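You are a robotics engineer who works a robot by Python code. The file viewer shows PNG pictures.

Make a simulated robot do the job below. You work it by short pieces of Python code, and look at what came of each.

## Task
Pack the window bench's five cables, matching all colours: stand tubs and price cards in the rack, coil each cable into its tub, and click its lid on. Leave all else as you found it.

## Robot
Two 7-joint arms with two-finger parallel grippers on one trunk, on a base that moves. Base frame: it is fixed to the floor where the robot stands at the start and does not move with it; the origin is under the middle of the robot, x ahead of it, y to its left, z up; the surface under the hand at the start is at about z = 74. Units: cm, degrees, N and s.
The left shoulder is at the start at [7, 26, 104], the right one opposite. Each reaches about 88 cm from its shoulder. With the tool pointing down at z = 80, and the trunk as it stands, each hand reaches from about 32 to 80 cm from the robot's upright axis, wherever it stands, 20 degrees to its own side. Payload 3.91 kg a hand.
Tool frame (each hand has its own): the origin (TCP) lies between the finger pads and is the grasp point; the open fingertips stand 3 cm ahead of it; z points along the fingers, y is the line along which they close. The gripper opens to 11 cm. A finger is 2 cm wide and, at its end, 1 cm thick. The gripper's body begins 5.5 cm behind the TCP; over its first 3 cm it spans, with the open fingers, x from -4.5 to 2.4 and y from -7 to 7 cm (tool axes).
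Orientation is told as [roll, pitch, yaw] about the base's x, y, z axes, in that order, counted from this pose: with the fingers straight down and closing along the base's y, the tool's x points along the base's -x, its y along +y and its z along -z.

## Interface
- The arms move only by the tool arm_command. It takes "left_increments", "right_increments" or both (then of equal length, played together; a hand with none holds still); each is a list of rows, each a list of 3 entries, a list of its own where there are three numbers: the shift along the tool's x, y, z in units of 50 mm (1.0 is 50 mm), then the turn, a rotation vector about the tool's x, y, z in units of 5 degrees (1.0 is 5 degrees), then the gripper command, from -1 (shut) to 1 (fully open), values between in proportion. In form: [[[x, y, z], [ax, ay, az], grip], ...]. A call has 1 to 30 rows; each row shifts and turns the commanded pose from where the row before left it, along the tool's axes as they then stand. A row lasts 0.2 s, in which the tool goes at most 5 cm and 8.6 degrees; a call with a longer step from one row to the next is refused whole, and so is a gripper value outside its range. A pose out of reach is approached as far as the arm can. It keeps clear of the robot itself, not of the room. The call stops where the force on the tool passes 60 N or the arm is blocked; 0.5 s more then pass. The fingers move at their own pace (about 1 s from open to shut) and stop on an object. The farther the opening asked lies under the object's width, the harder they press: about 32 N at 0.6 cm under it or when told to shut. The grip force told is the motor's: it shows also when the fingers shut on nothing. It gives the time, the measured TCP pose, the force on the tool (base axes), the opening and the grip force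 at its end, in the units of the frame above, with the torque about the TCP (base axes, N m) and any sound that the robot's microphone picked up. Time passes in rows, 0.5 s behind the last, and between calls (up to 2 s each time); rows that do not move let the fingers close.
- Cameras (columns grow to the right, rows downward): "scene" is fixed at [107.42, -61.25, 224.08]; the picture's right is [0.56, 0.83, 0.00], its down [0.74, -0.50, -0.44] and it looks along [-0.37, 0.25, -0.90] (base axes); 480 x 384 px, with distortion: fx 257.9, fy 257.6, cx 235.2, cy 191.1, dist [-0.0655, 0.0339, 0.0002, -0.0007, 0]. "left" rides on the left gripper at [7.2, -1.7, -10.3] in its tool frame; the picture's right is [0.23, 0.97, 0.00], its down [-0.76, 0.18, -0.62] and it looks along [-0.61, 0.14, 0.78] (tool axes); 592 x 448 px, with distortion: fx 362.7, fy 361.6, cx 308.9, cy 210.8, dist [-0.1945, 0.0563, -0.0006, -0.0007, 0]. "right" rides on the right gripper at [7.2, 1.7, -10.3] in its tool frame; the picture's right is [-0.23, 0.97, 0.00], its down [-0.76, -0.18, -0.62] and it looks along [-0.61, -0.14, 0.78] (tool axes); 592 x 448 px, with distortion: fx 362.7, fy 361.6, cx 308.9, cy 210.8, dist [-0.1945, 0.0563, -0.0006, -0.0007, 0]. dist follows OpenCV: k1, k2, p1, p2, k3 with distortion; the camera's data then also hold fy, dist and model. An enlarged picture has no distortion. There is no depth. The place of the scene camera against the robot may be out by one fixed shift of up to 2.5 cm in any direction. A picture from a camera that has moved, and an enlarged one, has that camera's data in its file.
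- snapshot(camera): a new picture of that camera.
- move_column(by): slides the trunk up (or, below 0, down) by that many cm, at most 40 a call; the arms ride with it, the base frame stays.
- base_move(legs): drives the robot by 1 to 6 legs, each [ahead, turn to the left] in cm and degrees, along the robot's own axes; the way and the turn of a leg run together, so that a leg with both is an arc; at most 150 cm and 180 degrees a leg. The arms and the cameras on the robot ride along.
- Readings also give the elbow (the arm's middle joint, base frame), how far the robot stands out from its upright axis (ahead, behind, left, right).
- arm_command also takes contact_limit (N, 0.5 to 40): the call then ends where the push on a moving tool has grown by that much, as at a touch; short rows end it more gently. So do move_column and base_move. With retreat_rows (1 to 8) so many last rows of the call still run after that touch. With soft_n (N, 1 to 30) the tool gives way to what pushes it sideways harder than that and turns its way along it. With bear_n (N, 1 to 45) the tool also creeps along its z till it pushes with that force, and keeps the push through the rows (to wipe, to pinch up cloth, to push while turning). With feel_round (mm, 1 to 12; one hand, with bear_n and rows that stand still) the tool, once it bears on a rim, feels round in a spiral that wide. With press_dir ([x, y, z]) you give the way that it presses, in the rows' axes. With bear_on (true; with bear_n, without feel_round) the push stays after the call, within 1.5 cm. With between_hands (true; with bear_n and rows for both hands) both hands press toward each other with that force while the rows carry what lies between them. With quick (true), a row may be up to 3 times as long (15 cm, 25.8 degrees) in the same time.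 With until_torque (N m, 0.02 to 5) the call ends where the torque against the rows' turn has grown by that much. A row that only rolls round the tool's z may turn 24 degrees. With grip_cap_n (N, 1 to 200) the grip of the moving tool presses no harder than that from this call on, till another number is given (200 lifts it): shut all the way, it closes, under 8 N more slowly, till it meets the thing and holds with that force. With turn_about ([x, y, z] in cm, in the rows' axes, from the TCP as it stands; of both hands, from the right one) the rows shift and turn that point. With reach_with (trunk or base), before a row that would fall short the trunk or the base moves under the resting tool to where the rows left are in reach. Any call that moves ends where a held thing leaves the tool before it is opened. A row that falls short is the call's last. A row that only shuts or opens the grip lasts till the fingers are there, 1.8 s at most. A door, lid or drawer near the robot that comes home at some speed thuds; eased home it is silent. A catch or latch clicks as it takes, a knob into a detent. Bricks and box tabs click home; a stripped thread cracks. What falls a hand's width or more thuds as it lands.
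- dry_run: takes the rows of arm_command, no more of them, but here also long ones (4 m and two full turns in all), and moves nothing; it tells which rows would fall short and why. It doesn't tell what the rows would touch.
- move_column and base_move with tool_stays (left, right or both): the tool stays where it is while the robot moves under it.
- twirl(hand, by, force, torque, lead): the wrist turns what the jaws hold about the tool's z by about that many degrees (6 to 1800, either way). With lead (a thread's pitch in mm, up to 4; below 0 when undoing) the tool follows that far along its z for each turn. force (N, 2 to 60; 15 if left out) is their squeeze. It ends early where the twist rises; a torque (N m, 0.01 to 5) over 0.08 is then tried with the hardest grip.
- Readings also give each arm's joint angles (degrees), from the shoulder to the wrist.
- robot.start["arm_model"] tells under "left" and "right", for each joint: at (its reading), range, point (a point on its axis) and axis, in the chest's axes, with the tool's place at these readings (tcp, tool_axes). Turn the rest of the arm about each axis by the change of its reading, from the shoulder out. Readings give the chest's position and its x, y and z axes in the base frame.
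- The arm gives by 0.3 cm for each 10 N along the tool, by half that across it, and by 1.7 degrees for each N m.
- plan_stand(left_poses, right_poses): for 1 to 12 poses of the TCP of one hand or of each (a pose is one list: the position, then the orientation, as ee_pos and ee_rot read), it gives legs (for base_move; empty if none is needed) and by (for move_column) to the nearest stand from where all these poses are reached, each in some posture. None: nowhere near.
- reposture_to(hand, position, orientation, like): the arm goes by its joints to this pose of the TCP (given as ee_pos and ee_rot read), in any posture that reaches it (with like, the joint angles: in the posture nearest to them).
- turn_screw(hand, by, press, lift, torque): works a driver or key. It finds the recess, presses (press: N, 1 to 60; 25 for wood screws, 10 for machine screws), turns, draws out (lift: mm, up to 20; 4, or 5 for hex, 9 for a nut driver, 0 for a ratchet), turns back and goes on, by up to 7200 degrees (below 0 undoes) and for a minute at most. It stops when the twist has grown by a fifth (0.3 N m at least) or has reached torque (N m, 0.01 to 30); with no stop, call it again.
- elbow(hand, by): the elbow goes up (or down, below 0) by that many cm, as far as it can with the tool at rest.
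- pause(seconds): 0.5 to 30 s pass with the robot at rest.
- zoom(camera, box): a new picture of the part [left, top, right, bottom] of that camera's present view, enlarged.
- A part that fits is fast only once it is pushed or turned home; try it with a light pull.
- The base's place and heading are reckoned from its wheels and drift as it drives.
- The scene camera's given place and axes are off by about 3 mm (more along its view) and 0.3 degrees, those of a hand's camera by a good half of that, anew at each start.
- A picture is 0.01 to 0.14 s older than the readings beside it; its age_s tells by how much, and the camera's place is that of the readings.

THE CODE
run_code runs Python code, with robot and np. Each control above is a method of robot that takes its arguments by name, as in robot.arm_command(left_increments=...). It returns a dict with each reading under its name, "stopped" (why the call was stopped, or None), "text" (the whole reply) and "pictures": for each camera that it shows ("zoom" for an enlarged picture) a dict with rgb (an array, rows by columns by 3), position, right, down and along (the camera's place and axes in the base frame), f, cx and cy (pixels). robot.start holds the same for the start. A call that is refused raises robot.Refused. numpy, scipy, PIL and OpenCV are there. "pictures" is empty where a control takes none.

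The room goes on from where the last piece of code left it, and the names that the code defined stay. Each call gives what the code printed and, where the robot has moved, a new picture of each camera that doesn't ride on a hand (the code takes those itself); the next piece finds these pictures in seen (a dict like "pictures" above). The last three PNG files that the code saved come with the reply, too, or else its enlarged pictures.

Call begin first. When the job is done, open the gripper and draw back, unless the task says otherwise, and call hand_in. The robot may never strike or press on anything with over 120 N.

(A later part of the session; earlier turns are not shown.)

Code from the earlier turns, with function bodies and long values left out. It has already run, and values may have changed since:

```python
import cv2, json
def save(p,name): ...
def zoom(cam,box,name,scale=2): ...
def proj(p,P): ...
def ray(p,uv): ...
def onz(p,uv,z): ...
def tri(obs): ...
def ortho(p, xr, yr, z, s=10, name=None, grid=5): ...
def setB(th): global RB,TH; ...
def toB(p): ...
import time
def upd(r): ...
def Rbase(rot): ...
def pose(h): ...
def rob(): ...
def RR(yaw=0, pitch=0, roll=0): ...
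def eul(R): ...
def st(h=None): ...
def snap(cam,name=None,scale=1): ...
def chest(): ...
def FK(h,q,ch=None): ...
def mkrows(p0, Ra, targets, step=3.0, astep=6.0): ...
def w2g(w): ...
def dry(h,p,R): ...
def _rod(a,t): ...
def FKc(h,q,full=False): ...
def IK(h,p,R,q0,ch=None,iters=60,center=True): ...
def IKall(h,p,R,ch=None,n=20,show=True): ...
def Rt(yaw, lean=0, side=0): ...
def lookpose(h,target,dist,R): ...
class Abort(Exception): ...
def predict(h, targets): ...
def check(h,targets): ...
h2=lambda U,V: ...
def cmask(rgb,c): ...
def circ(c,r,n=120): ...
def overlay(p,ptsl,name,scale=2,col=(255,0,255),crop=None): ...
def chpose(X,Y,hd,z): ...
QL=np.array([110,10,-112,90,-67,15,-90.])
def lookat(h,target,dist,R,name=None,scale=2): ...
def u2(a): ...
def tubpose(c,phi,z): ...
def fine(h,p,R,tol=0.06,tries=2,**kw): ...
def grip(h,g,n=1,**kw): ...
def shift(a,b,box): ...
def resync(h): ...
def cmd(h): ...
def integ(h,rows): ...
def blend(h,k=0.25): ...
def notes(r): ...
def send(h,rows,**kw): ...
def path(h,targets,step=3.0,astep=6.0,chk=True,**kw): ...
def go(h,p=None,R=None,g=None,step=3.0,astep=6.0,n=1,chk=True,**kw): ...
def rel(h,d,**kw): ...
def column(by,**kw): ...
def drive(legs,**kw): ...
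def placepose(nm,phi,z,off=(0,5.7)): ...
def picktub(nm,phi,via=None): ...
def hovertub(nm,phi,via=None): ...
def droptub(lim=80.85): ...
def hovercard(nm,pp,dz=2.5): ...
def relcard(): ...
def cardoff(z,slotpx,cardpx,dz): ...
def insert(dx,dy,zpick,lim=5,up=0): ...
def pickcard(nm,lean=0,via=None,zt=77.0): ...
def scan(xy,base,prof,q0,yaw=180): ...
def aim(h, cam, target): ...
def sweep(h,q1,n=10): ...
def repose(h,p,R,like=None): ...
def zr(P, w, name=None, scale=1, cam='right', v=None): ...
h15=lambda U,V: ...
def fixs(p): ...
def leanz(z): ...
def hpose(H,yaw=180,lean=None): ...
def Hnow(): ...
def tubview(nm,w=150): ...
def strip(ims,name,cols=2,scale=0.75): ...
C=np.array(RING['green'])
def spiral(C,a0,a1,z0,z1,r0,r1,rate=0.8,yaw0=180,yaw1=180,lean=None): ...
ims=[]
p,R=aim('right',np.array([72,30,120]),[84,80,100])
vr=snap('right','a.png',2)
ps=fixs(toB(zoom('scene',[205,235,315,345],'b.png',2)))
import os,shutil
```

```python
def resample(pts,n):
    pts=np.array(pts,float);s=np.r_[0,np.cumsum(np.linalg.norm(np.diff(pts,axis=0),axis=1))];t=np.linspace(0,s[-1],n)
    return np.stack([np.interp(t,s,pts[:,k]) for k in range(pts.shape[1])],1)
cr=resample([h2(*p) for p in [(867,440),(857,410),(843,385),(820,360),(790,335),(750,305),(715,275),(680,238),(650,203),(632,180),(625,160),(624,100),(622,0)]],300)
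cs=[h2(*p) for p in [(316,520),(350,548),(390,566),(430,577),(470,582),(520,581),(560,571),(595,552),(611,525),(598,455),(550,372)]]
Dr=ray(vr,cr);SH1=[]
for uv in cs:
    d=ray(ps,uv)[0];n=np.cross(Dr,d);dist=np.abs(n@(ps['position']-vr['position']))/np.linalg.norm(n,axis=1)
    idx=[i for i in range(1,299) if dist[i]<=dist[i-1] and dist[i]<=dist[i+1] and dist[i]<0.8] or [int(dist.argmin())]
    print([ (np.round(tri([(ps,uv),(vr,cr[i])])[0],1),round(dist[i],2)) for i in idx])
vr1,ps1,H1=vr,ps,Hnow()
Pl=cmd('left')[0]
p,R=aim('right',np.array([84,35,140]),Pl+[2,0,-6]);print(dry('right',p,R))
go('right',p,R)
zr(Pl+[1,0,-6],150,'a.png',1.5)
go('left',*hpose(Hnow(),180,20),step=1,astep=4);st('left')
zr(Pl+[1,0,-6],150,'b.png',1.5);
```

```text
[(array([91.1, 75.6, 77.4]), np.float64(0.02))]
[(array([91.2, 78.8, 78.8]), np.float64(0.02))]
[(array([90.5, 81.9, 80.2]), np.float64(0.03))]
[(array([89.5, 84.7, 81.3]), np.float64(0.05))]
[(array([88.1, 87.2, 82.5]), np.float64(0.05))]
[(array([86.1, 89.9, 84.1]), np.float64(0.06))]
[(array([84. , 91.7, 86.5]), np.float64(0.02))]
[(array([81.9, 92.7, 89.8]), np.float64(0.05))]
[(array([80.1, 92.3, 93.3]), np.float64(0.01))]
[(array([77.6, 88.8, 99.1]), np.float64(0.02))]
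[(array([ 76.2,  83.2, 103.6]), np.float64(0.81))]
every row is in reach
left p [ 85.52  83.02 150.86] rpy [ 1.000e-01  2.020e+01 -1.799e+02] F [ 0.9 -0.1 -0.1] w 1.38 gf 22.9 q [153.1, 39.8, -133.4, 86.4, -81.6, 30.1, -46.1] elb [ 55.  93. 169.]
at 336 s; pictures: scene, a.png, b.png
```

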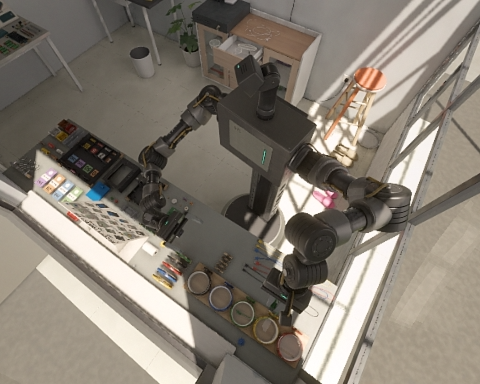

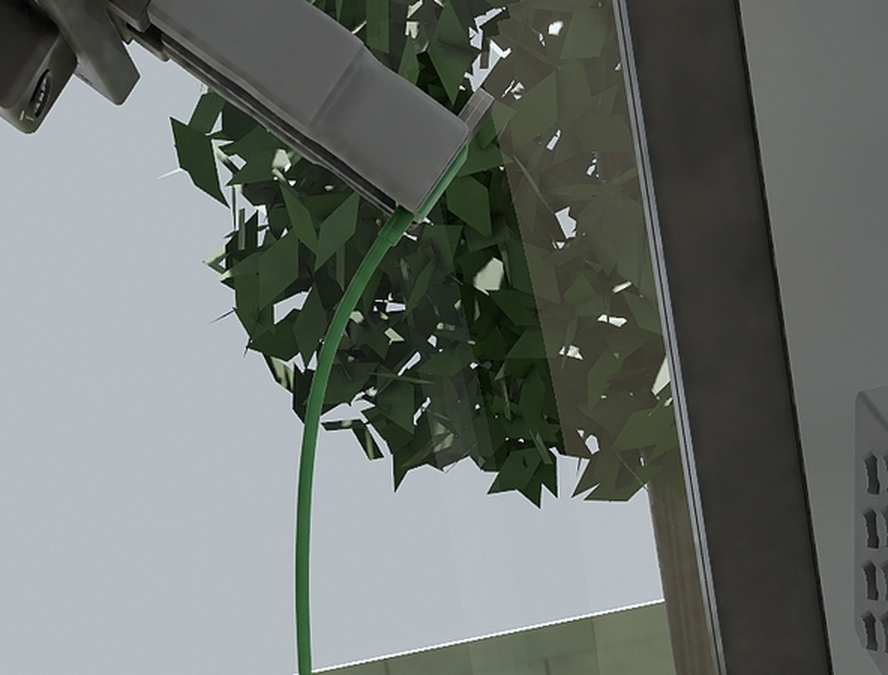

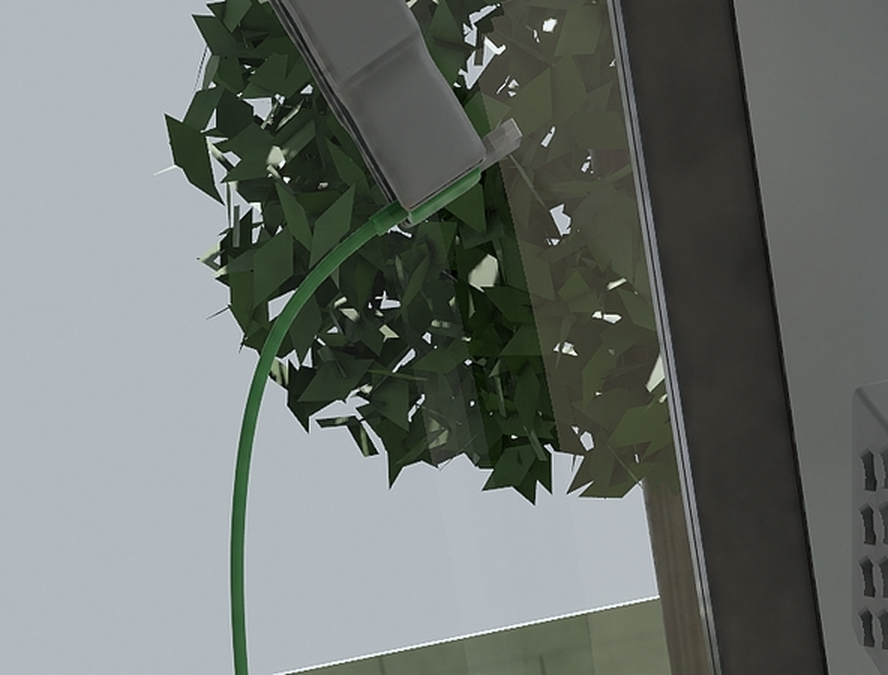

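```python
src=r'''
import numpy as np
def cross(a,b):
    return np.stack([a[1]*b[2]-a[2]*b[1],a[2]*b[0]-a[0]*b[2],a[0]*b[1]-a[1]*b[0]])
def dot(a,b): return a[0]*b[0]+a[1]*b[1]+a[2]*b[2]
def qmul(a,b):
    return np.stack([a[0]*b[0]-a[1]*b[1]-a[2]*b[2]-a[3]*b[3],a[0]*b[1]+a[1]*b[0]+a[2]*b[3]-a[3]*b[2],a[0]*b[2]-a[1]*b[3]+a[2]*b[0]+a[3]*b[1],a[0]*b[3]+a[1]*b[2]-a[2]*b[1]+a[3]*b[0]])
def qconj(a): return np.stack([a[0],-a[1],-a[2],-a[3]])
def qz(q): return np.stack([2*(q[1]*q[3]+q[0]*q[2]),2*(q[2]*q[3]-q[0]*q[1]),1-2*(q[1]*q[1]+q[2]*q[2])])
def qx(q): return np.stack([1-2*(q[2]*q[2]+q[3]*q[3]),2*(q[1]*q[2]+q[0]*q[3]),2*(q[1]*q[3]-q[0]*q[2])])
def qrv(r):
    a=np.sqrt(dot(r,r))+1e-9;s=np.sin(a/2)/a;return np.stack([np.cos(a/2),r[0]*s,r[1]*s,r[2]*s])
f32=np.float32
class Rod:
    # arrays: (component, node, batch); node 0 is the end that goes in first; tub axis at the origin, floor z=0
    def __init__(s,X,Lgb=8.4,mu=0.6,gj=0.75,kink=1.0,roll=0.0,l=2.0):
        X=np.asarray(X,f32);s.x=X.copy();s.N=X.shape[1]-1;s.B=X.shape[2];s.l=l
        o=np.ones(s.B,f32);s.EI=(981*np.asarray(Lgb)**3*o).astype(f32);s.mu=(mu*o).astype(f32);s.gj=(gj*o).astype(f32)
        s.v=np.zeros_like(s.x);t=np.diff(s.x,axis=1);t/=np.sqrt(dot(t,t))
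        q=np.zeros((4,s.N,s.B),f32);prev=np.zeros((3,s.B),f32);prev[2]=1;qq=qrv(np.stack([0*o,0*o,roll*o]))
        for i in range(s.N):
            c=cross(prev,t[:,i]);d=np.concatenate([(1+dot(prev,t[:,i]))[None],c]);d/=np.linalg.norm(d,axis=0)+1e-9
            qq=qmul(d,qq);q[:,i]=qq;prev=t[:,i]
        s.q=q;s.w=np.zeros((3,s.N,s.B),f32);s.k0=np.zeros((s.N-1,s.B),f32);m=(s.N-1)//2
        for j,a in((-1,0.9),(0,1.2),(1,0.9)): s.k0[m+j]=a*kink
        s.ms=np.full((s.N+1,1),l,f32);s.ms[0]+=4;s.ms[-1]+=8
        s.af=np.zeros_like(s.x);s.aw=np.zeros_like(s.x);s.ar=np.zeros((3,s.N,s.B),f32);s.ap=np.zeros((3,s.N,s.B),f32)
        s.dt=1e-3;s.K=1.0e6;s.J=5.0;s.kc=3e5;s.damp=3.0;s.H=4.6;s.R=5.62;s.t=0;s.post=None;s.clamps={}
    def contact(s,pen,n,v,anc,mu):
        on=pen>0;vn=dot(v,n);N=np.maximum(s.kc*pen-300*vn,0)*on
        anc+=v*s.dt;anc-=n*dot(anc,n);a=np.sqrt(dot(anc,anc))+1e-9
        anc*=np.minimum(1,mu*N/(s.kc*a))
        return n*N-s.kc*anc
    def step(s):
        x,v,q,dt,l=s.x,s.v,s.q,s.dt,s.l
        e=x[:,1:]-x[:,:-1];d3=qz(q);n=s.K*(e/l-d3)+150*((v[:,1:]-v[:,:-1])-l*cross(s.w,d3))
        F=np.zeros_like(x);F[:,:-1]+=n;F[:,1:]-=n;F[2]-=981*s.ms
        T=l*cross(d3,n)
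        r=qmul(q[:,1:],qconj(q[:,:-1]));k=2*r[1:]*(1+(1-r[0])/3)
        tm=d3[:,1:]+d3[:,:-1];tm/=np.sqrt(dot(tm,tm))+1e-9
        k=k+(s.gj-1)*dot(k,tm)*tm
        m=(s.N-1)//2;qa=q[:,m-1:m+2]+q[:,m:m+3];qa/=np.sqrt((qa*qa).sum(0));k[:,m-1:m+2]-=s.k0[m-1:m+2]*qx(qa)
        M=k*(s.EI/l)+400*(s.w[:,1:]-s.w[:,:-1]);T[:,:-1]+=M;T[:,1:]-=M
        rho=np.sqrt(x[0]**2+x[1]**2)+1e-6;ux,uy=x[0]/rho,x[1]/rho;z0=np.zeros_like(rho)
        F+=s.contact(0.18-x[2],np.stack([z0,z0,z0+1]),v,s.af,s.mu)
        sg=np.where(rho<s.R+0.3,f32(-1),f32(1));pen=np.where(x[2]<s.H-0.35,0.55-np.abs(rho-s.R-0.3),-1).astype(f32)
        F+=s.contact(pen,np.stack([sg*ux,sg*uy,z0]),v,s.aw,s.mu)
        a0=rho-(s.R+0.3);b0=x[2]-(s.H-0.35);da=a0[1:]-a0[:-1];db=e[2]
        u=np.clip(-(a0[:-1]*da+b0[:-1]*db)/(da*da+db*db+1e-4),0,1);pa=a0[:-1]+u*da;pb=b0[:-1]+u*db;d=np.sqrt(pa*pa+pb*pb)+1e-6
        pa/=d;pb/=d;f=s.contact(0.55-d,np.stack([pa*(ux[:-1]*(1-u)+ux[1:]*u),pa*(uy[:-1]*(1-u)+uy[1:]*u),pb]),v[:,:-1]*(1-u)+v[:,1:]*u,s.ar,s.mu)
        F[:,:-1]+=f*(1-u);F[:,1:]+=f*u
        if s.post is not None:
            P,D,Lp,rp,vp,mup=s.post;P=P[:,None];D=D[:,None];w0=x[:,:-1]-P
            b=dot(e,D);c=dot(e,e);dd=dot(D,w0);ee=dot(e,w0)
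            u=np.clip((b*dd-ee)/(c-b*b+1e-4),0,1);tt=np.clip(dd+u*b,0,Lp);u=np.clip((tt*b-ee)/c,0,1)
            g=w0+u*e-tt*D;d=np.sqrt(dot(g,g))+1e-6
            f=s.contact(rp-d,g/d,v[:,:-1]*(1-u)+v[:,1:]*u-vp[:,None],s.ap,mup);F[:,:-1]+=f*(1-u);F[:,1:]+=f*u
        v+=F*(dt/s.ms);v*=1-s.damp*dt;s.w+=T*(dt/s.J);s.w*=1-s.damp*dt
        x+=v*dt;h=s.w*(dt/2)
        q+=np.stack([-dot(h,q[1:]),*(h*q[0]+cross(h,q[1:]))]);q/=np.sqrt((q*q).sum(0))
        bi=np.arange(s.B)
        for i,P,Q in s.clamps.values():
            if Q is None: x[:,i,bi]=P;v[:,i,bi]=0
            else:
                d=qz(Q)*(l/2);x[:,i,bi]=P-d;x[:,i+1,bi]=P+d;v[:,i,bi]=0;v[:,i+1,bi]=0;q[:,i,bi]=Q;s.w[:,i,bi]=0
        s.t+=dt
    def seg(s,i):
        bi=np.arange(s.B);return (s.x[:,i,bi]+s.x[:,i+1,bi])/2,s.q[:,i,bi].copy()
    def run(s,T,fn=None):
        n=int(T/s.dt)
        for j in range(n):
            if fn and j%4==0: fn(min(1,(j+4)/n))
            s.step()
    def inside(s):
        rho=np.hypot(s.x[0],s.x[1]);return (rho<s.R+0.2)&(s.x[2]<s.H)
    def laid(s):
        return np.cumprod(s.inside(),0).sum(0)*s.l
    def turns(s):
        a=np.unwrap(np.arctan2(s.x[1],s.x[0]),axis=0);n=np.maximum((s.laid()/s.l).astype(int)-1,0);return (a[n,np.arange(s.B)]-a[0])/2/np.pi
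'''
open('rod.py','w').write(src);exec(src)
def draw(Xs,name,cols=6,sc=5,labels=None,W=44,Hh=36):
    tiles=[]
    for j,X in enumerate(Xs):
        im=np.full((int((W+Hh)*sc),int(W*sc),3),255,np.uint8);c=W*sc/2
        cv2.circle(im,(int(c),int(c)),int(5.9*sc),(150,150,150),1);y0=(W+Hh-1)*sc
        cv2.rectangle(im,(int(c-5.9*sc),int(y0)),(int(c+5.9*sc),int(y0-4.6*sc)),(150,150,150),1)
        for i in range(X.shape[1]-1):
            col=(int(255*i/46),0,int(255-255*i/46));a,b=X[:,i],X[:,i+1]
            if not np.all(np.isfinite([a,b])) or np.abs([a,b]).max()>500: continue
            cv2.line(im,(int(c-a[1]*sc),int(c-a[0]*sc)),(int(c-b[1]*sc),int(c-b[0]*sc)),col,1,cv2.LINE_AA)
            if max(a[2],b[2])<Hh: cv2.line(im,(int(c-a[1]*sc),int(y0-a[2]*sc)),(int(c-b[1]*sc),int(y0-b[2]*sc)),col,1,cv2.LINE_AA)
        if labels: cv2.putText(im,labels[j],(2,12),0,0.4,(0,120,0),1)
        im[:,-1]=0;im[-1]=0;tiles.append(im)
    strip(tiles,name,cols,1)
# replay of my try, for several stiffnesses
B=8;N=46;X=np.zeros((3,N+1,B));X[2]=(2+2*np.arange(N+1))[:,None];X[0]+=0.5;X[1]-=2
rod=Rod(X,Lgb=np.array([7,8,9,10]*2),roll=np.array([0]*4+[np.pi]*4))
P0,Q0=rod.seg(N-1);rod.clamps['L']=(N-1,P0,Q0);t0=time.time();rod.run(1.5);print(time.time()-t0)
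way=np.array([[0.5,-2,93],[2.5,2.5,89.5],[-1.5,3.2,84.5],[5.6,2,83.5],[3.5,-6,80.5],[-5.4,-4.5,76.5],[-7.5,4.5,71]])
def fn(t):
    p=np.array([np.interp(t*6,np.arange(7),way[:,k]) for k in range(3)]);rod.clamps['L']=(N-1,p[:,None]+0*P0,Q0)
rod.run(7,fn);rod.run(1);print(time.time()-t0)
obsX=np.array([[91,75,75.5],[91.2,78.8,78.8],[89.5,84.7,81.3],[86.1,89.9,84.1],[84,91.7,86.5],[81.9,92.7,89.8],[80.1,92.3,93.3],[77.6,88.8,99.1],[76.2,83.2,103.6]])-[90.85,78.4,74.5]
draw([rod.x[:,:,b] for b in range(B)]+[obsX.T],'a.png',5)
```

```text
1.6422443389892578
10.538936138153076
at 336 s; pictures: a.png
```

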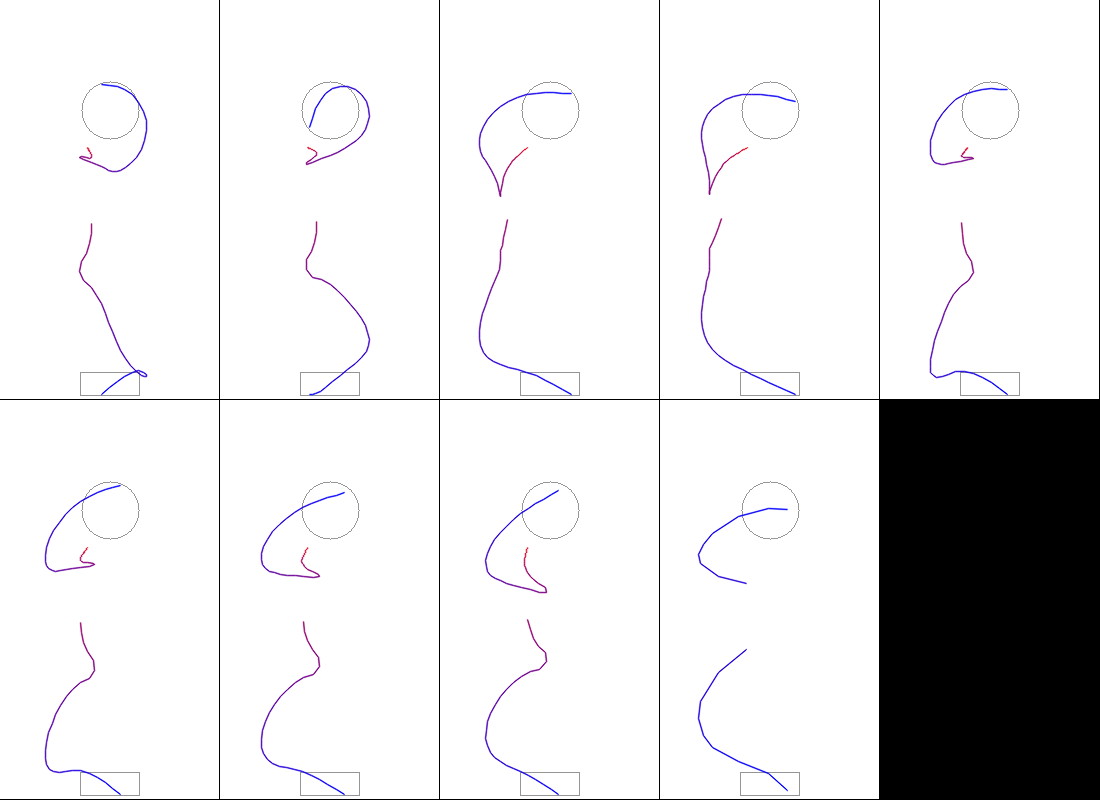

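```python
def hang(B,roll=None,**kw):
    rng=np.random.default_rng(1);X=np.zeros((3,N+1,B));X[2]=(2+2*np.arange(N+1))[:,None];X[:2]+=rng.uniform(-1.5,1.5,(2,1,B))
    rod=Rod(X,roll=rng.uniform(0,6.28,B) if roll is None else roll,**kw);P,Q=rod.seg(N-1);rod.clamps['L']=(N-1,P,Q);rod.run(0.8);return rod
def sm(t): return t*t*(3-2*t)
def turnto(Q,d):
    t=qz(Q);c=cross(t,d);s=np.sqrt(dot(c,c))+1e-9;return c/s*np.arctan2(s,dot(t,d))
def move(rod,T,**tg):
    st0={k:(v[0],)+rod.seg(v[0]) for k,v in tg.items()}
    def fn(t):
        t=sm(t)
        for k,(i,P1,rv) in tg.items():
            _,P0,Q0=st0[k];rod.clamps[k]=(i,P0+(P1-P0)*t,Q0 if rv is None else qmul(qrv(rv*t),Q0))
    rod.run(T,fn)
import itertools
par=np.array(list(itertools.product([6,10,16],[3.5,6],[0.3,0.8],[0,1])));B=len(par)
rod=hang(B,Lgb=9.3,mu=par[:,2]);up=np.zeros((3,B));up[2]=1;hist=[];t0=time.time()
for k in range(5):
    if k==0: i=np.full(B,10)
    else:
        i0=(rod.laid()/2).astype(int)
        i=np.minimum(i+(par[:,0]/2).astype(int),N-3)
    P,Q=rod.seg(i);Ptop=up*(par[:,1]+(N-1-i)*2-np.where(i<22,3,0)-3)
    move(rod,1.3,R=(i,up*par[:,1],turnto(Q,up)),L=(N-1,Ptop,None));a=rod.laid();Xa=rod.x.copy()
    del rod.clamps['R'];rod.run(0.8);hist.append((Xa,rod.x.copy()));print(k,2*i,'\n ',a,'\n ',rod.laid(),time.time()-t0)
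sel=list(range(0,B,2))
draw([hist[-1][0][:,:,b] for b in sel],'a.png',6,labels=[str(par[b]) for b in sel]);draw([hist[-1][1][:,:,b] for b in sel],'b.png',6,labels=[str(par[b]) for b in sel])
```

```text
0 [20 20 20 20 20 20 20 20 20 20 20 20 20 20 20 20 20 20 20 20 20 20 20 20] 
  [24.  0.  6. 24. 20. 20. 20. 20.  0. 24. 24.  6. 20. 20. 20. 20. 24. 24.
  0. 24. 20. 20.  0. 20.] 
  [22.  0. 24. 22. 20. 20. 20. 20.  0. 22. 22. 24. 20. 20. 20. 20. 22. 22.
  0. 22. 18. 20.  0. 18.] 2.9589314460754395
1 [26 26 26 26 26 26 26 26 30 30 30 30 30 30 30 30 36 36 36 36 36 36 36 36] 
  [30.  0. 30. 30. 26. 26. 26. 26.  0. 34. 34. 34. 30. 30. 30. 30. 40. 40.
  0. 40. 10. 36.  0. 12.] 
  [24.  0. 28. 28. 24. 26. 26. 26.  0. 28. 30. 30. 24. 26. 30. 28. 30. 30.
  0. 34.  0. 30.  0. 10.] 4.8982837200164795
2 [32 32 32 32 32 32 32 32 40 40 40 40 40 40 40 40 52 52 52 52 52 52 52 52] 
  [36.  0. 36. 36. 32. 32. 32. 32.  0. 10. 44. 44. 40. 40. 40. 28. 10. 10.
  0. 32.  0. 12.  0. 10.] 
  [26.  0. 30. 32. 30. 30. 30. 28.  0. 10. 50. 34. 32. 30. 34. 34. 10. 10.
  0. 32.  0.  0.  0. 10.] 6.777254104614258
3 [38 38 38 38 38 38 38 38 50 50 50 50 50 50 50 50 68 68 68 68 68 68 68 68] 
  [ 0.  0. 42. 42. 38. 38. 38. 38.  0. 10. 54. 30. 12. 12. 32. 32. 10. 10.
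  0. 32.  0.  0.  0. 10.] 
  [ 0.  0. 34. 32. 32. 32. 32. 32.  0. 10. 56. 30.  0.  0. 32. 32. 10. 10.
  0. 32.  0.  0.  0. 10.] 8.44667649269104
4 [44 44 44 44 44 44 44 44 60 60 60 60 60 60 60 60 84 84 84 84 84 84 84 84] 
  [ 0.  0. 12. 30.  6.  4. 26. 26.  0. 10. 64. 30.  0.  0. 32. 32. 10. 10.
  0. 32.  0.  0.  0. 10.] 
  [ 0.  0. 12. 34.  0.  0. 30. 30.  0. 10. 60. 30.  0.  0. 32. 32. 10. 10.
  0. 32.  0.  0.  0. 10.] 11.138161420822144
at 336 s; pictures: a.png, b.png
```

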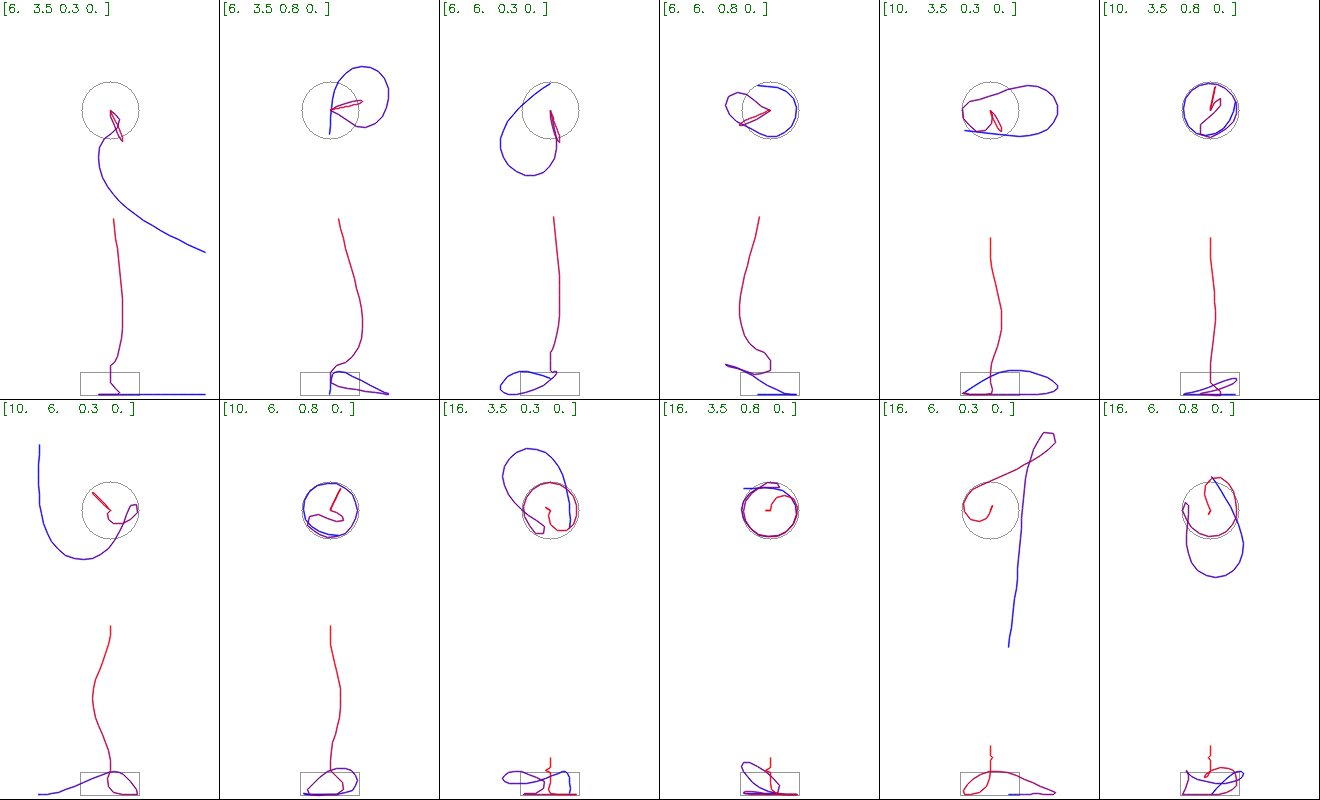

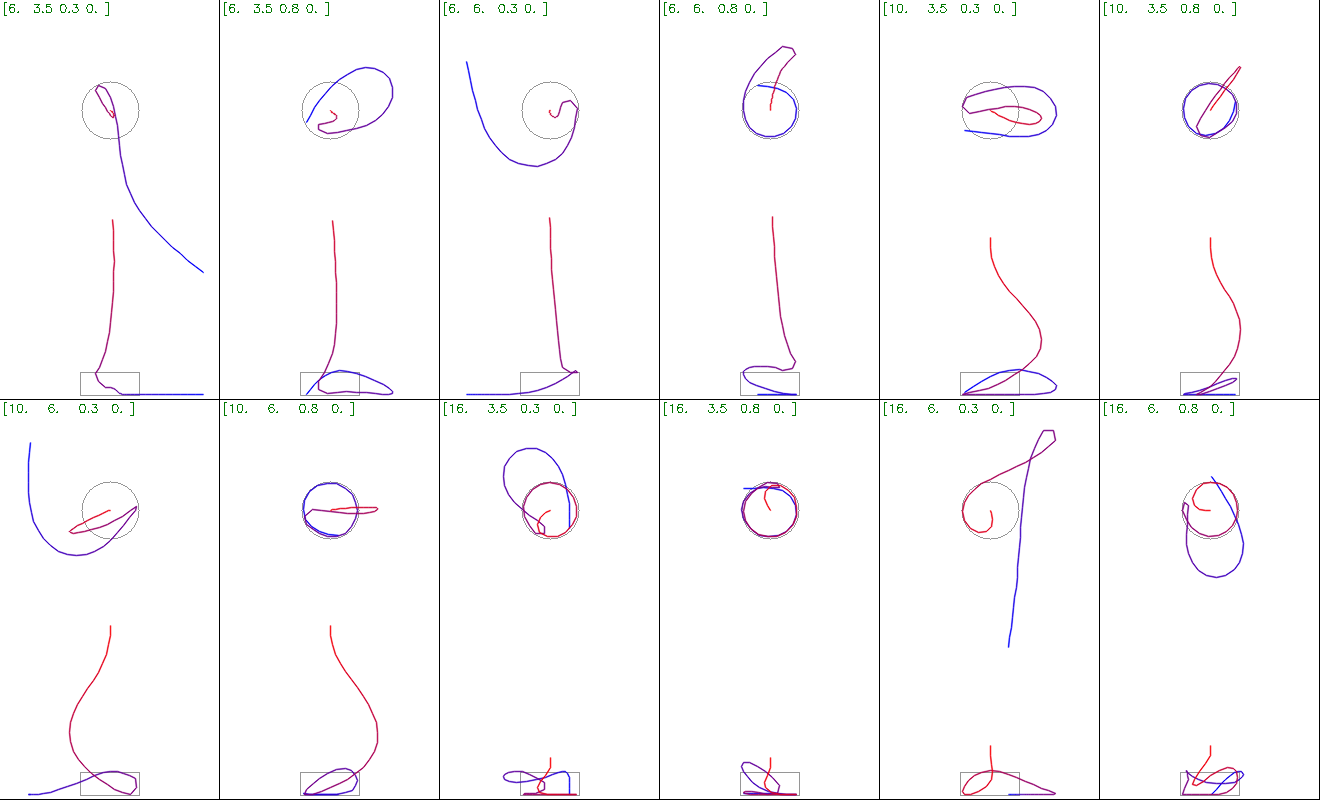

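```python
print([shutil.which(x) for x in('gcc','cc','clang','tcc')])
src2=r'''
N=46
def sm(t): return t*t*(3-2*t)
def hairpin(B,**kw):
    # lies in the plane z=60, legs along x, fold at -x
    ang=np.zeros(N);m=(N-1)//2;k=np.zeros(N-1);k[m-1:m+2]=[0.97,1.2,0.97];ang[1:]=np.cumsum(k);ang+=np.pi
    t=np.stack([np.cos(ang),np.sin(ang),0*ang])*2;X=np.concatenate([np.zeros((3,1)),np.cumsum(t,1)],1);X-=X[:,[0,-1]].mean(1,keepdims=True);X[2]+=60
    rod=Rod(np.repeat(X[:,:,None],B,2),**kw);rod.k0[m-1:m+2]=np.array([0.97,1.2,0.97])[:,None]
    o=np.ones(B);q0=qmul(qrv(np.stack([0*o,0*o,0*o])),qrv(np.stack([0*o,o*np.pi/2,0*o])));q0=qmul(q0,qrv(np.stack([0*o,0*o,o*np.pi])))
    for i in range(N): rod.q[:,i]=qmul(qrv(np.stack([0*o,0*o,ang[i]*o])),q0)
    return rod
def grab2(rod,s):
    # s: cm from the fold; hand frame: x toward the plugs, z up
    j=(np.asarray(s)/2).astype(int)*np.ones(rod.B,int);rod.ia=N//2-1-j;rod.ib=N//2+j
    Pa,rod.Qa=rod.seg(rod.ia);Pb,rod.Qb=rod.seg(rod.ib);rod.hw=np.abs(Pa[1]-Pb[1])/2;rod.sg=np.sign(Pa[1]-Pb[1]);return (Pa+Pb)/2
def sethand(rod,P,yaw,pitch,hw=0.2,roll=None):
    z=0*yaw;Q=qmul(qrv(np.stack([z,z,np.radians(yaw)])),qrv(np.stack([z,-np.radians(pitch),z])))
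    if roll is not None: Q=qmul(Q,qrv(np.stack([np.radians(roll),z,z])))
    y=cross(qz(Q),qx(Q))*hw*rod.sg
    rod.clamps['a']=(rod.ia,P+y,qmul(Q,rod.Qa));rod.clamps['b']=(rod.ib,P-y,qmul(Q,rod.Qb));rod.Ph,rod.Qh=P,Q
def start2(rod,s,W0):
    P=grab2(rod,s);rod.x+=(W0[:3]-P)[:,None].astype(f32)
    rod.x[2]+=30;d=rod.damp;rod.damp=6
    rod.run(1.0,lambda t:sethand(rod,W0[:3]+np.array([0,0,30.])[:,None],W0[3]*0,W0[4]*t,rod.hw+(0.2-rod.hw)*min(1,3*t)))
    rod.x[2]-=30;sethand(rod,W0[:3],W0[3]*0,W0[4]);rod.damp=d
def follow(rod,W,T,rec=None):
    for k in range(len(W)-1):
        def fn(t):
            w=W[k]+(W[k+1]-W[k])*t;sethand(rod,w[:3],w[3],w[4])
        rod.run(T,fn)
        if rec is not None: rec.append(rod.x.copy())
'''
exec(src2);open('rod.py','w').write(src+src2)
par=np.array(list(itertools.product([24,30,36],[0.35,0.8],[0,150,300],[0,40])));B=len(par)
rod=hairpin(B,Lgb=9.3,mu=par[:,1]);s_=par[:,0];K=6;W=np.zeros((K+1,5,B))
for k in range(K+1):
    t=k/K;yaw=par[:,2]*t;r=np.interp(t,[0,0.3,1],[9,6,3]);ph=np.radians(yaw-90*min(1,t*2))
    W[k]=np.stack([r*np.cos(ph),r*np.sin(ph),np.interp(t,[0,0.15,1],[1.0,0.78,0])*(s_-3)+3.5,yaw,par[:,3]+0*yaw])
t0=time.time();start2(rod,s_,W[0]);rec=[rod.x.copy()];follow(rod,W,0.6,rec);print(time.time()-t0)
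ins=rod.inside();idx=np.arange(N+1)[:,None];mid=(idx>rod.ia)&(idx<=rod.ib)
for b in range(B): print(par[b],round((ins&mid)[:,b].sum()/mid[:,b].sum(),2),end=' | ')
b=[i for i in range(B) if tuple(par[i])==(30,0.8,300,0)][0]
draw([r[:,:,b] for r in rec],'a.png',7,sc=4)
draw([rod.x[:,:,b] for b in range(12,36)],'b.png',8,sc=4,labels=[str(p) for p in par[12:]],Hh=14)
```

```text
[None, None, None, None]
4.631282329559326
[24.    0.35  0.    0.  ] 0.52 | [24.    0.35  0.   40.  ] 1.0 | [ 24.     0.35 150.     0.  ] 0.64 | [ 24.     0.35 150.    40.  ] 1.0 | [ 24.     0.35 300.     0.  ] 0.88 | [ 24.     0.35 300.    40.  ] 1.0 | [24.   0.8  0.   0. ] 0.24 | [24.   0.8  0.  40. ] 0.6 | [ 24.    0.8 150.    0. ] 0.6 | [ 24.    0.8 150.   40. ] 0.6 | [ 24.    0.8 300.    0. ] 1.0 | [ 24.    0.8 300.   40. ] 0.88 | [30.    0.35  0.    0.  ] 0.45 | [30.    0.35  0.   40.  ] 0.19 | [ 30.     0.35 150.     0.  ] 0.55 | [ 30.     0.35 150.    40.  ] 0.61 | [ 30.     0.35 300.     0.  ] 0.81 | [ 30.     0.35 300.    40.  ] 1.0 | [30.   0.8  0.   0. ] 0.13 | [30.   0.8  0.  40. ] 0.16 | [ 30.    0.8 150.    0. ] 0.35 | [ 30.    0.8 150.   40. ] 0.45 | [ 30.    0.8 300.    0. ] 0.61 | [ 30.    0.8 300.   40. ] 0.84 | [36.    0.35  0.    0.  ] 0.14 | [36.    0.35  0.   40.  ] 0.16 | [ 36.     0.35 150.     0.  ] 0.43 | [ 36.     0.35 150.    40.  ] 0.46 | [ 36.     0.35 300.     0.  ] 0.46 | [ 36.     0.35 300.    40.  ] 0.54 | [36.   0.8  0.   0. ] 0.11 | [36.   0.8  0.  40. ] 0.14 | [ 36.    0.8 150.    0. ] 0.3 | [ 36.    0.8 150.   40. ] 0.32 | [ 36.    0.8 300.    0. ] 0.51 | [ 36.    0.8 300.   40. ] 0.59 |
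at 336 s; pictures: a.png, b.png
```

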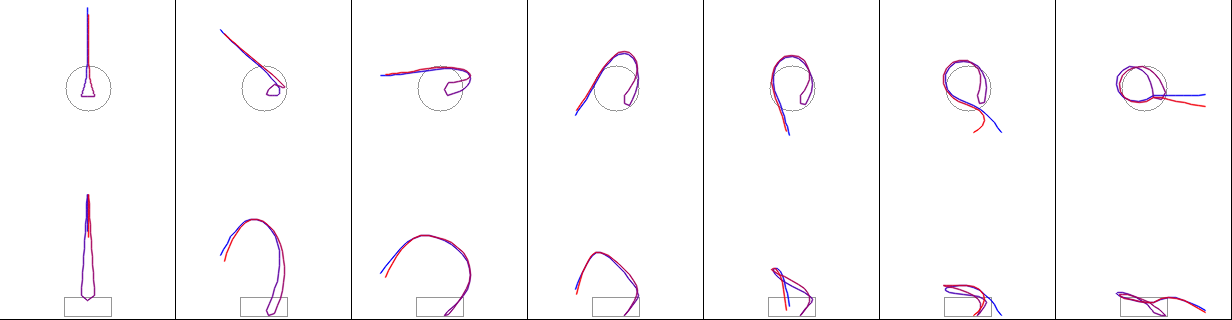

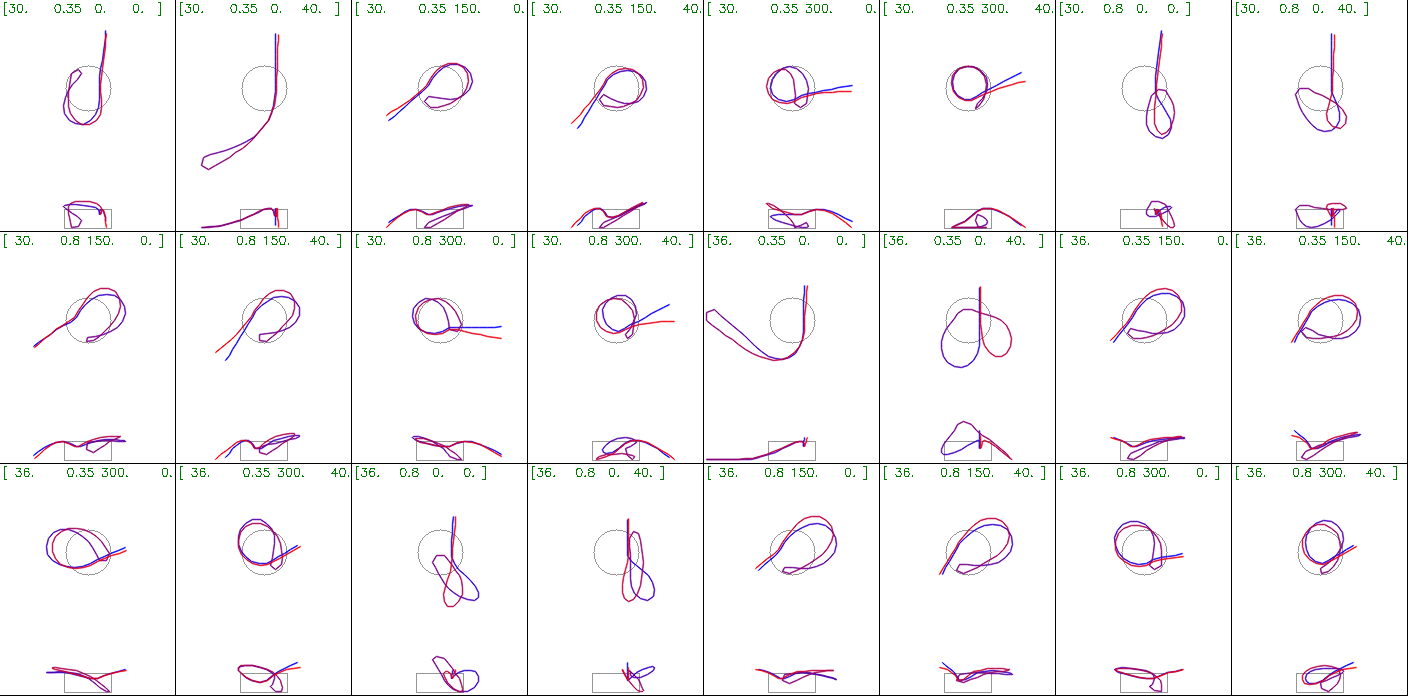

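```python
opt=r'''
import sys,pickle,time,copy
from rod import *
s=float(sys.argv[1]);pitch=float(sys.argv[2]);tag=sys.argv[3];IT=int(sys.argv[4]);YM=300
MU=np.array([0.4,0.7,1.0]);LG=np.array([9.8,8.8,9.5]);M=32;K=6;B=M*3
def ways(p):
    # p: (M,K+1,4): along, across (hand axes), z, yaw
    p=p.copy();p[:,0,3]=0;p[:,:,3]=np.clip(p[:,:,3],0,YM)
    r=np.hypot(p[...,0],p[...,1]);lim=np.full(K+1,11.);lim[-1]=3.8;f=np.minimum(1,lim/(r+1e-6));p[...,:2]*=f[...,None]
    r=r*f;p[...,2]=np.maximum(p[...,2],np.where(r>3.9,5.6,2.4));p[:,-2,2]=np.maximum(p[:,-2,2],5.6);p[:,0,2]=Z0;p[:,-1,2]=np.minimum(p[:,-1,2],5)
    return p
def put(rod,w,off):
    a=np.radians(w[3]);c,s_=np.cos(a),np.sin(a)
    sethand(rod,np.stack([w[0]*c-w[1]*s_,w[0]*s_+w[1]*c,w[2]])+off,w[3],pitch+0*w[3])
base=hairpin(B,Lgb=np.tile(LG,M),mu=np.tile(MU,M));W0=np.zeros((5,B));W0[2]=60;W0[4]=pitch;start2(base,s,W0)
base.damp=6;base.run(1.0);base.damp=3
U=base.x[:,N//2].mean(1);Z0=60-U[2]+2.0;print(U,Z0,flush=True)
def viol(rod,m):
    rho=np.hypot(rod.x[0],rod.x[1]);v=np.minimum(np.maximum(rho-5.55,0),6)+np.minimum(np.maximum(rod.x[2]-3.0,0),6)*0.7
    return (v*m).sum(0)/m.sum(0)
def rollout(p,rng,rec=None):
    rod=copy.deepcopy(base);W=np.repeat(p,3,0).transpose(1,2,0);off=rng.normal(0,0.4,(3,B));off[2]*=0.5
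    rod.x+=(np.stack([W[0,0],W[0,1],W[0,2]-60])+off)[:,None].astype(f32)
    for k in range(K):
        rod.run(0.7,lambda t:put(rod,W[k]+(W[k+1]-W[k])*t,off))
        if rec is not None: rec.append(rod.x.copy())
    idx=np.arange(N+1)[:,None];c=viol(rod,(idx>rod.ia+2)&(idx<=rod.ib-2))
    rod.clamps={};rod.run(0.6)
    if rec is not None: rec.append(rod.x.copy())
    c=c+viol(rod,np.ones((N+1,B)))
    return np.nan_to_num(c,nan=20).reshape(M,3),rod
t=np.linspace(0,1,K+1)
mean=np.stack([np.interp(t,[0,0.5,1],[-U[0],2,0]),np.interp(t,[0,0.4,1],[0,-5,-3]),Z0+(3-Z0)*t**0.9,YM*t],1)
if len(sys.argv)>5: mean=pickle.load(open(sys.argv[5],'rb'))['mean']
sd=np.tile([3,3,3,30.],(K+1,1));sd[0]=[1.5,1.5,0,0];rng=np.random.default_rng(0)
for it in range(IT):
    e=rng.normal(size=(M,K+1,4));e[:,1:]=0.75*e[:,1:]+0.65*e[:,:-1];e[0]=0
    p=ways(mean+sd*e);rec=[];c,rod=rollout(p,rng,rec);sc=c.mean(1)+0.3*c.max(1);o=np.argsort(sc)[:8];w=np.log(8.5)-np.log(np.arange(1,9));w/=w.sum()
    old=p[0];new=(p[o]*w[:,None,None]).sum(0);sd=np.sqrt(0.8*sd**2+0.2*((p[o]-old)**2*w[:,None,None]).sum(0));sd=np.maximum(sd,[0.5,0.5,0.5,5]);mean=new
    print(it,np.round(c[0],2),np.round(c[o[0]],2),round(np.median(sc),2),flush=True)
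    pickle.dump(dict(mean=mean,used=old,sd=sd,rec=[r[:,:,:3] for r in rec],best=p[o[0]],U=U),open(tag+'.pkl','wb'))
'''
open('opt.py','w').write(opt)
import subprocess,sys,pickle
def bg(script,*a):
    return subprocess.Popen([sys.executable,script,*map(str,a)],stdout=open(str(a[2])+'.log','w'),stderr=subprocess.STDOUT,env=dict(os.environ,OMP_NUM_THREADS='1',OPENBLAS_NUM_THREADS='1'))
pA=bg('opt.py',42,45,'A',40);pB=bg('opt.py',36,45,'B',40)
time.sleep(100)
print(open('A.log').read(),open('B.log').read())
```

```text
[-3.6858158e+00  4.2298390e-03  1.7761467e+01] 44.238533
0 [7.31 3.32 5.33] [1.15 1.1  1.65] 7.84
1 [4.76 2.26 3.83] [0.42 0.99 2.35] 7.44
2 [0.89 1.32 2.74] [0.89 1.32 2.74] 4.35
3 [1.12 0.7  2.79] [0.89 0.68 2.41] 4.71
4 [2.36 1.06 1.46] [0.81 0.23 0.35] 4.36
5 [2.19 1.06 1.07] [2.32 0.23 0.31] 4.25
6 [2.15 0.45 0.72] [0.65 0.23 2.04] 4.74
7 [0.6  0.23 0.46] [0.45 0.06 0.28] 4.37
 [-4.3544827e+00  4.9455236e-03  2.4071274e+01] 37.928726
0 [5.4  1.53 4.23] [2.27 1.03 1.72] 5.92
1 [2.07 1.75 3.  ] [2.07 0.57 0.99] 6.17
2 [2.13 1.12 1.39] [1.56 0.84 1.08] 3.58
3 [1.39 1.08 2.17] [1.37 0.81 1.1 ] 3.83
4 [1.79 1.11 1.5 ] [1.39 0.76 0.91] 3.23
5 [2.42 0.95 1.33] [1.48 0.93 1.22] 3.34
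6 [2.37 0.91 1.31] [1.89 0.81 0.63] 3.55
7 [1.39 0.82 1.1 ] [1.39 0.82 1.1 ] 3.4
at 336 s; pictures: none, as the robot has not moved
```

```python
time.sleep(240)
print(open('A.log').read()[-700:],open('B.log').read()[-500:])
d=pickle.load(open('A.pkl','rb'));print(np.round(d['used'],1));print(np.round(d['sd'],1))
draw([r[:,:,b] for b in range(3) for r in d['rec']],'a.png',7,sc=4.5,W=36,Hh=40)
```

```text
23 0.36] [0.49 0.03 0.25] 2.51
16 [1.65 0.03 0.31] [0.6  0.07 0.3 ] 2.37
17 [0.74 0.06 0.48] [0.74 0.06 0.48] 2.34
18 [0.72 0.05 0.3 ] [0.7  0.04 0.29] 2.47
19 [0.42 0.04 0.32] [0.42 0.04 0.32] 1.9
20 [0.52 0.03 0.38] [0.52 0.03 0.38] 1.94
21 [0.46 0.06 0.56] [0.46 0.06 0.56] 1.77
22 [0.58 0.06 0.34] [0.36 0.07 0.41] 1.71
23 [0.39 0.1  0.33] [0.39 0.1  0.33] 1.23
24 [0.39 0.07 0.45] [0.29 0.04 0.25] 0.98
25 [0.39 0.08 0.24] [0.2  0.01 0.3 ] 1.49
26 [1.54 0.04 0.35] [0.29 0.   0.09] 0.71
27 [0.22 0.04 0.1 ] [0.22 0.04 0.1 ] 1.69
28 [0.33 0.   0.31] [0.24 0.06 0.23] 0.6
29 [0.19 0.01 0.29] [0.19 0.01 0.29] 1.3
30 [0.2  0.01 0.12] [0.2  0.01 0.12] 0.55
31 [0.28 0.   0.06] [0.28 0.   0.06] 0.57
 [1.34 0.74 0.86] [1.34 0.74 0.86] 2.17
20 [1.47 0.7  0.87] [1.29 0.68 0.69] 2.17
21 [1.51 0.78 0.93] [1.41 0.45 0.43] 2.22
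22 [1.59 0.82 0.91] [1.63 0.39 0.58] 1.96
23 [1.47 0.88 0.8 ] [1.42 0.63 0.66] 1.85
24 [2.11 0.76 0.57] [1.22 0.43 0.45] 1.91
25 [1.05 0.54 0.52] [1.05 0.54 0.52] 1.78
26 [2.08 0.76 0.69] [0.91 0.45 0.43] 1.82
27 [1.74 0.71 0.93] [0.96 0.49 0.56] 1.72
28 [1.16 0.71 0.52] [1.01 0.43 0.57] 1.95
29 [1.65 0.61 0.43] [0.91 0.72 0.53] 1.5
30 [1.42 0.82 0.45] [0.85 0.51 0.58] 1.61

[[  5.5   2.   44.2   0. ]
 [  5.6   8.   33.9  36.4]
 [  2.2  -4.3  20.7  66.7]
 [ -1.3 -10.   10.9 176.4]
 [  1.2  -7.5  13.9 272.6]
 [ -0.4  -5.5   8.8 295.4]
 [  1.5  -1.5   2.7 294.7]]
[[ 0.6  0.5  0.5  5. ]
 [ 1.2  0.9  1.1 10. ]
 [ 1.2  1.   1.  18.1]
 [ 0.9  0.5  1.   8.9]
 [ 0.8  0.7  1.1 10.9]
 [ 1.   0.5  0.9  5. ]
 [ 0.5  0.5  0.5  5. ]]
at 336 s; pictures: a.png
```

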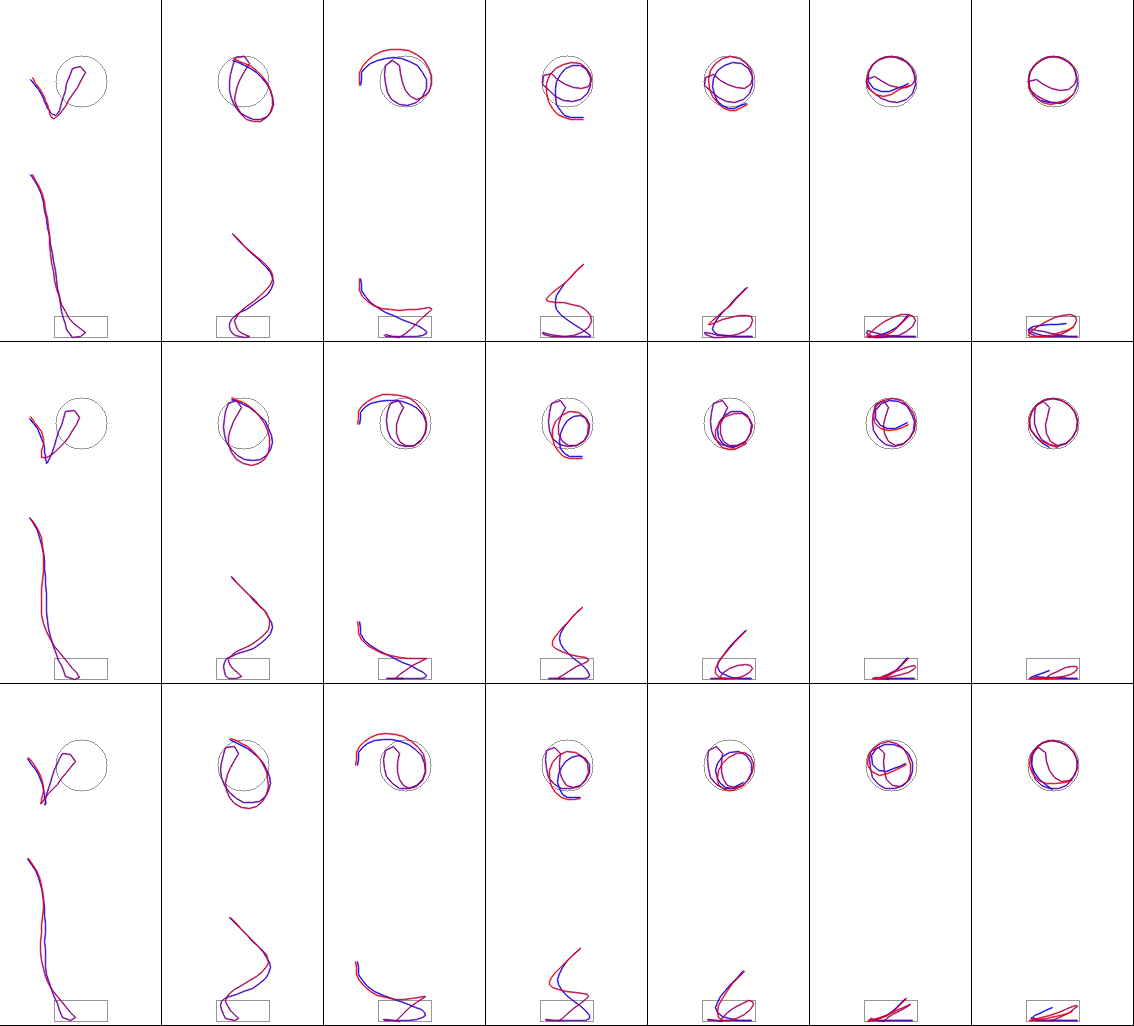

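```python
pA.kill();pB.kill()
opt=opt.replace("rod.run(0.7,lambda","rod.run(1.0,lambda").replace("lim=np.full(K+1,11.)","lim=np.full(K+1,9.)")
open('opt.py','w').write(opt)
pC=bg('opt.py',42,0,'C',36,'A.pkl');pD=bg('opt.py',42,25,'D',36,'A.pkl')
def test(p,pitch,s=42,T=2.5,MU=(0.3,0.5,0.7,1.0),LG=(8.3,9.3,10.3),noise=0.4,seed=0,z0=None):
    par=np.array(list(itertools.product(MU,LG)));B=len(par);rng=np.random.default_rng(seed)
    rod=hairpin(B,Lgb=par[:,1],mu=par[:,0]);W0=np.zeros((5,B));W0[2]=60;W0[4]=pitch;start2(rod,s,W0);rod.damp=6;rod.run(1);rod.damp=3
    off=rng.normal(0,noise,(3,B));W=np.repeat(np.array(p,float)[:,:,None],B,2)
    def put(w):
        a=np.radians(w[3]);c,s_=np.cos(a),np.sin(a);sethand(rod,np.stack([w[0]*c-w[1]*s_,w[0]*s_+w[1]*c,w[2]])+off,w[3],pitch+0*w[3])
    rod.x+=(np.stack([W[0,0],W[0,1],W[0,2]-60])+off)[:,None].astype(f32);rec=[]
    for k in range(len(p)-1): rod.run(T,lambda t:put(W[k]+(W[k+1]-W[k])*t));rec.append(rod.x.copy())
    rod.clamps={};rod.run(1);rec.append(rod.x.copy())
    return par,rod,rec
dA=pickle.load(open('A.pkl','rb'))
par,rod,rec=test(dA['used'],45);print(np.round(rod.inside().mean(0),2),np.round(rod.x[2].max(0),1))
draw([rod.x[:,:,b] for b in range(12)],'a.png',6,sc=6,W=30,Hh=12,labels=[str(p) for p in par])
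for cz in(110,120,130):
  ch=chpose(*rob(),cz)
  for yaw,lean in[(270,25),(270,45),(90,-25)]:
    for xy in([76.8,72],[65,73],[55,70]):
        q0=QL.copy();q0[6]=yaw-180;R=Rt(yaw,lean);q,e,m=IK('left',np.r_[xy,74]-3*R[:,2],R,q0,ch);print(cz,yaw,lean,xy,np.round(q),round(e,1),round(m))
```

```text
[1.   0.79 0.74 1.   1.   0.91 1.   1.   0.89 1.   0.96 0.72] [3.2 4.8 6.5 0.8 4.5 5.8 1.7 3.9 5.8 2.2 4.9 5.6]
110 270 25 [76.8, 72] [ 102.   19. -131.  106.  -76.    2.   91.] 0.0 8
110 270 25 [65, 73] [ 102.   17. -133.  132.  -75.   -5.  118.] 0.0 9
110 270 25 [55, 70] [  98.   -1. -134.  144.  -70.   -9.  149.] 3.2 0
110 270 45 [76.8, 72] [  99.    0. -143.   95.  -82.   11.   95.] 0.0 2
110 270 45 [65, 73] [  98.   -1. -140.  122.  -79.    8.  123.] 0.0 5
110 270 45 [55, 70] [  93.  -12. -135.  134.  -77.   11.  148.] 0.0 7
110 90 -25 [76.8, 72] [ 102.   19. -132.  106.  -76.    2.  -89.] 0.0 8
110 90 -25 [65, 73] [ 102.   17. -133.  132.  -75.   -5.  -62.] 0.0 9
110 90 -25 [55, 70] [  98.   -0. -133.  144.  -71.   -9.  -31.] 3.2 0
120 270 25 [76.8, 72] [  86.   19. -128.   94.  -76.   -8.   86.] 0.0 8
120 270 25 [65, 73] [  85.   18. -133.  119.  -76.  -16.  112.] 0.0 8
120 270 25 [55, 70] [  81.    3. -137.  132.  -77.  -19.  140.] 0.0 7
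120 270 45 [76.8, 72] [  83.    0. -141.   78.  -84.    2.   89.] 0.0 0
120 270 45 [65, 73] [  83.   -1. -143.  106.  -82.   -1.  117.] 0.0 2
120 270 45 [55, 70] [  78.  -11. -141.  117.  -81.    1.  139.] 0.0 3
120 90 -25 [76.8, 72] [  86.   19. -128.   94.  -76.   -8.  -94.] 0.0 8
120 90 -25 [65, 73] [  86.   18. -133.  119.  -76.  -16.  -68.] 0.0 8
120 90 -25 [55, 70] [  81.    3. -137.  132.  -76.  -19.  -40.] 0.0 8
130 270 25 [76.8, 72] [  69.   18. -118.   74.  -76.  -19.   73.] 0.0 8
130 270 25 [65, 73] [  69.   19. -127.  100.  -77.  -26.   98.] 0.0 7
130 270 25 [55, 70] [  66.    8. -135.  112.  -79.  -28.  123.] 0.0 5
130 270 45 [76.8, 72] [  64.   -1. -130.   48.  -84.  -13.   72.] 2.1 0
130 270 45 [65, 73] [  67.    0. -140.   83.  -84.  -10.  105.] 0.0 0
130 270 45 [55, 70] [  63.   -8. -144.   95.  -84.   -8.  126.] 0.0 0
130 90 -25 [76.8, 72] [  70.   17. -120.   74.  -75.  -18. -107.] 0.0 9
130 90 -25 [65, 73] [  69.   19. -128.  100.  -76.  -25.  -82.] 0.0 8
130 90 -25 [55, 70] [  66.    8. -135.  112.  -78.  -28.  -56.] 0.0 6
at 336 s; pictures: a.png
```

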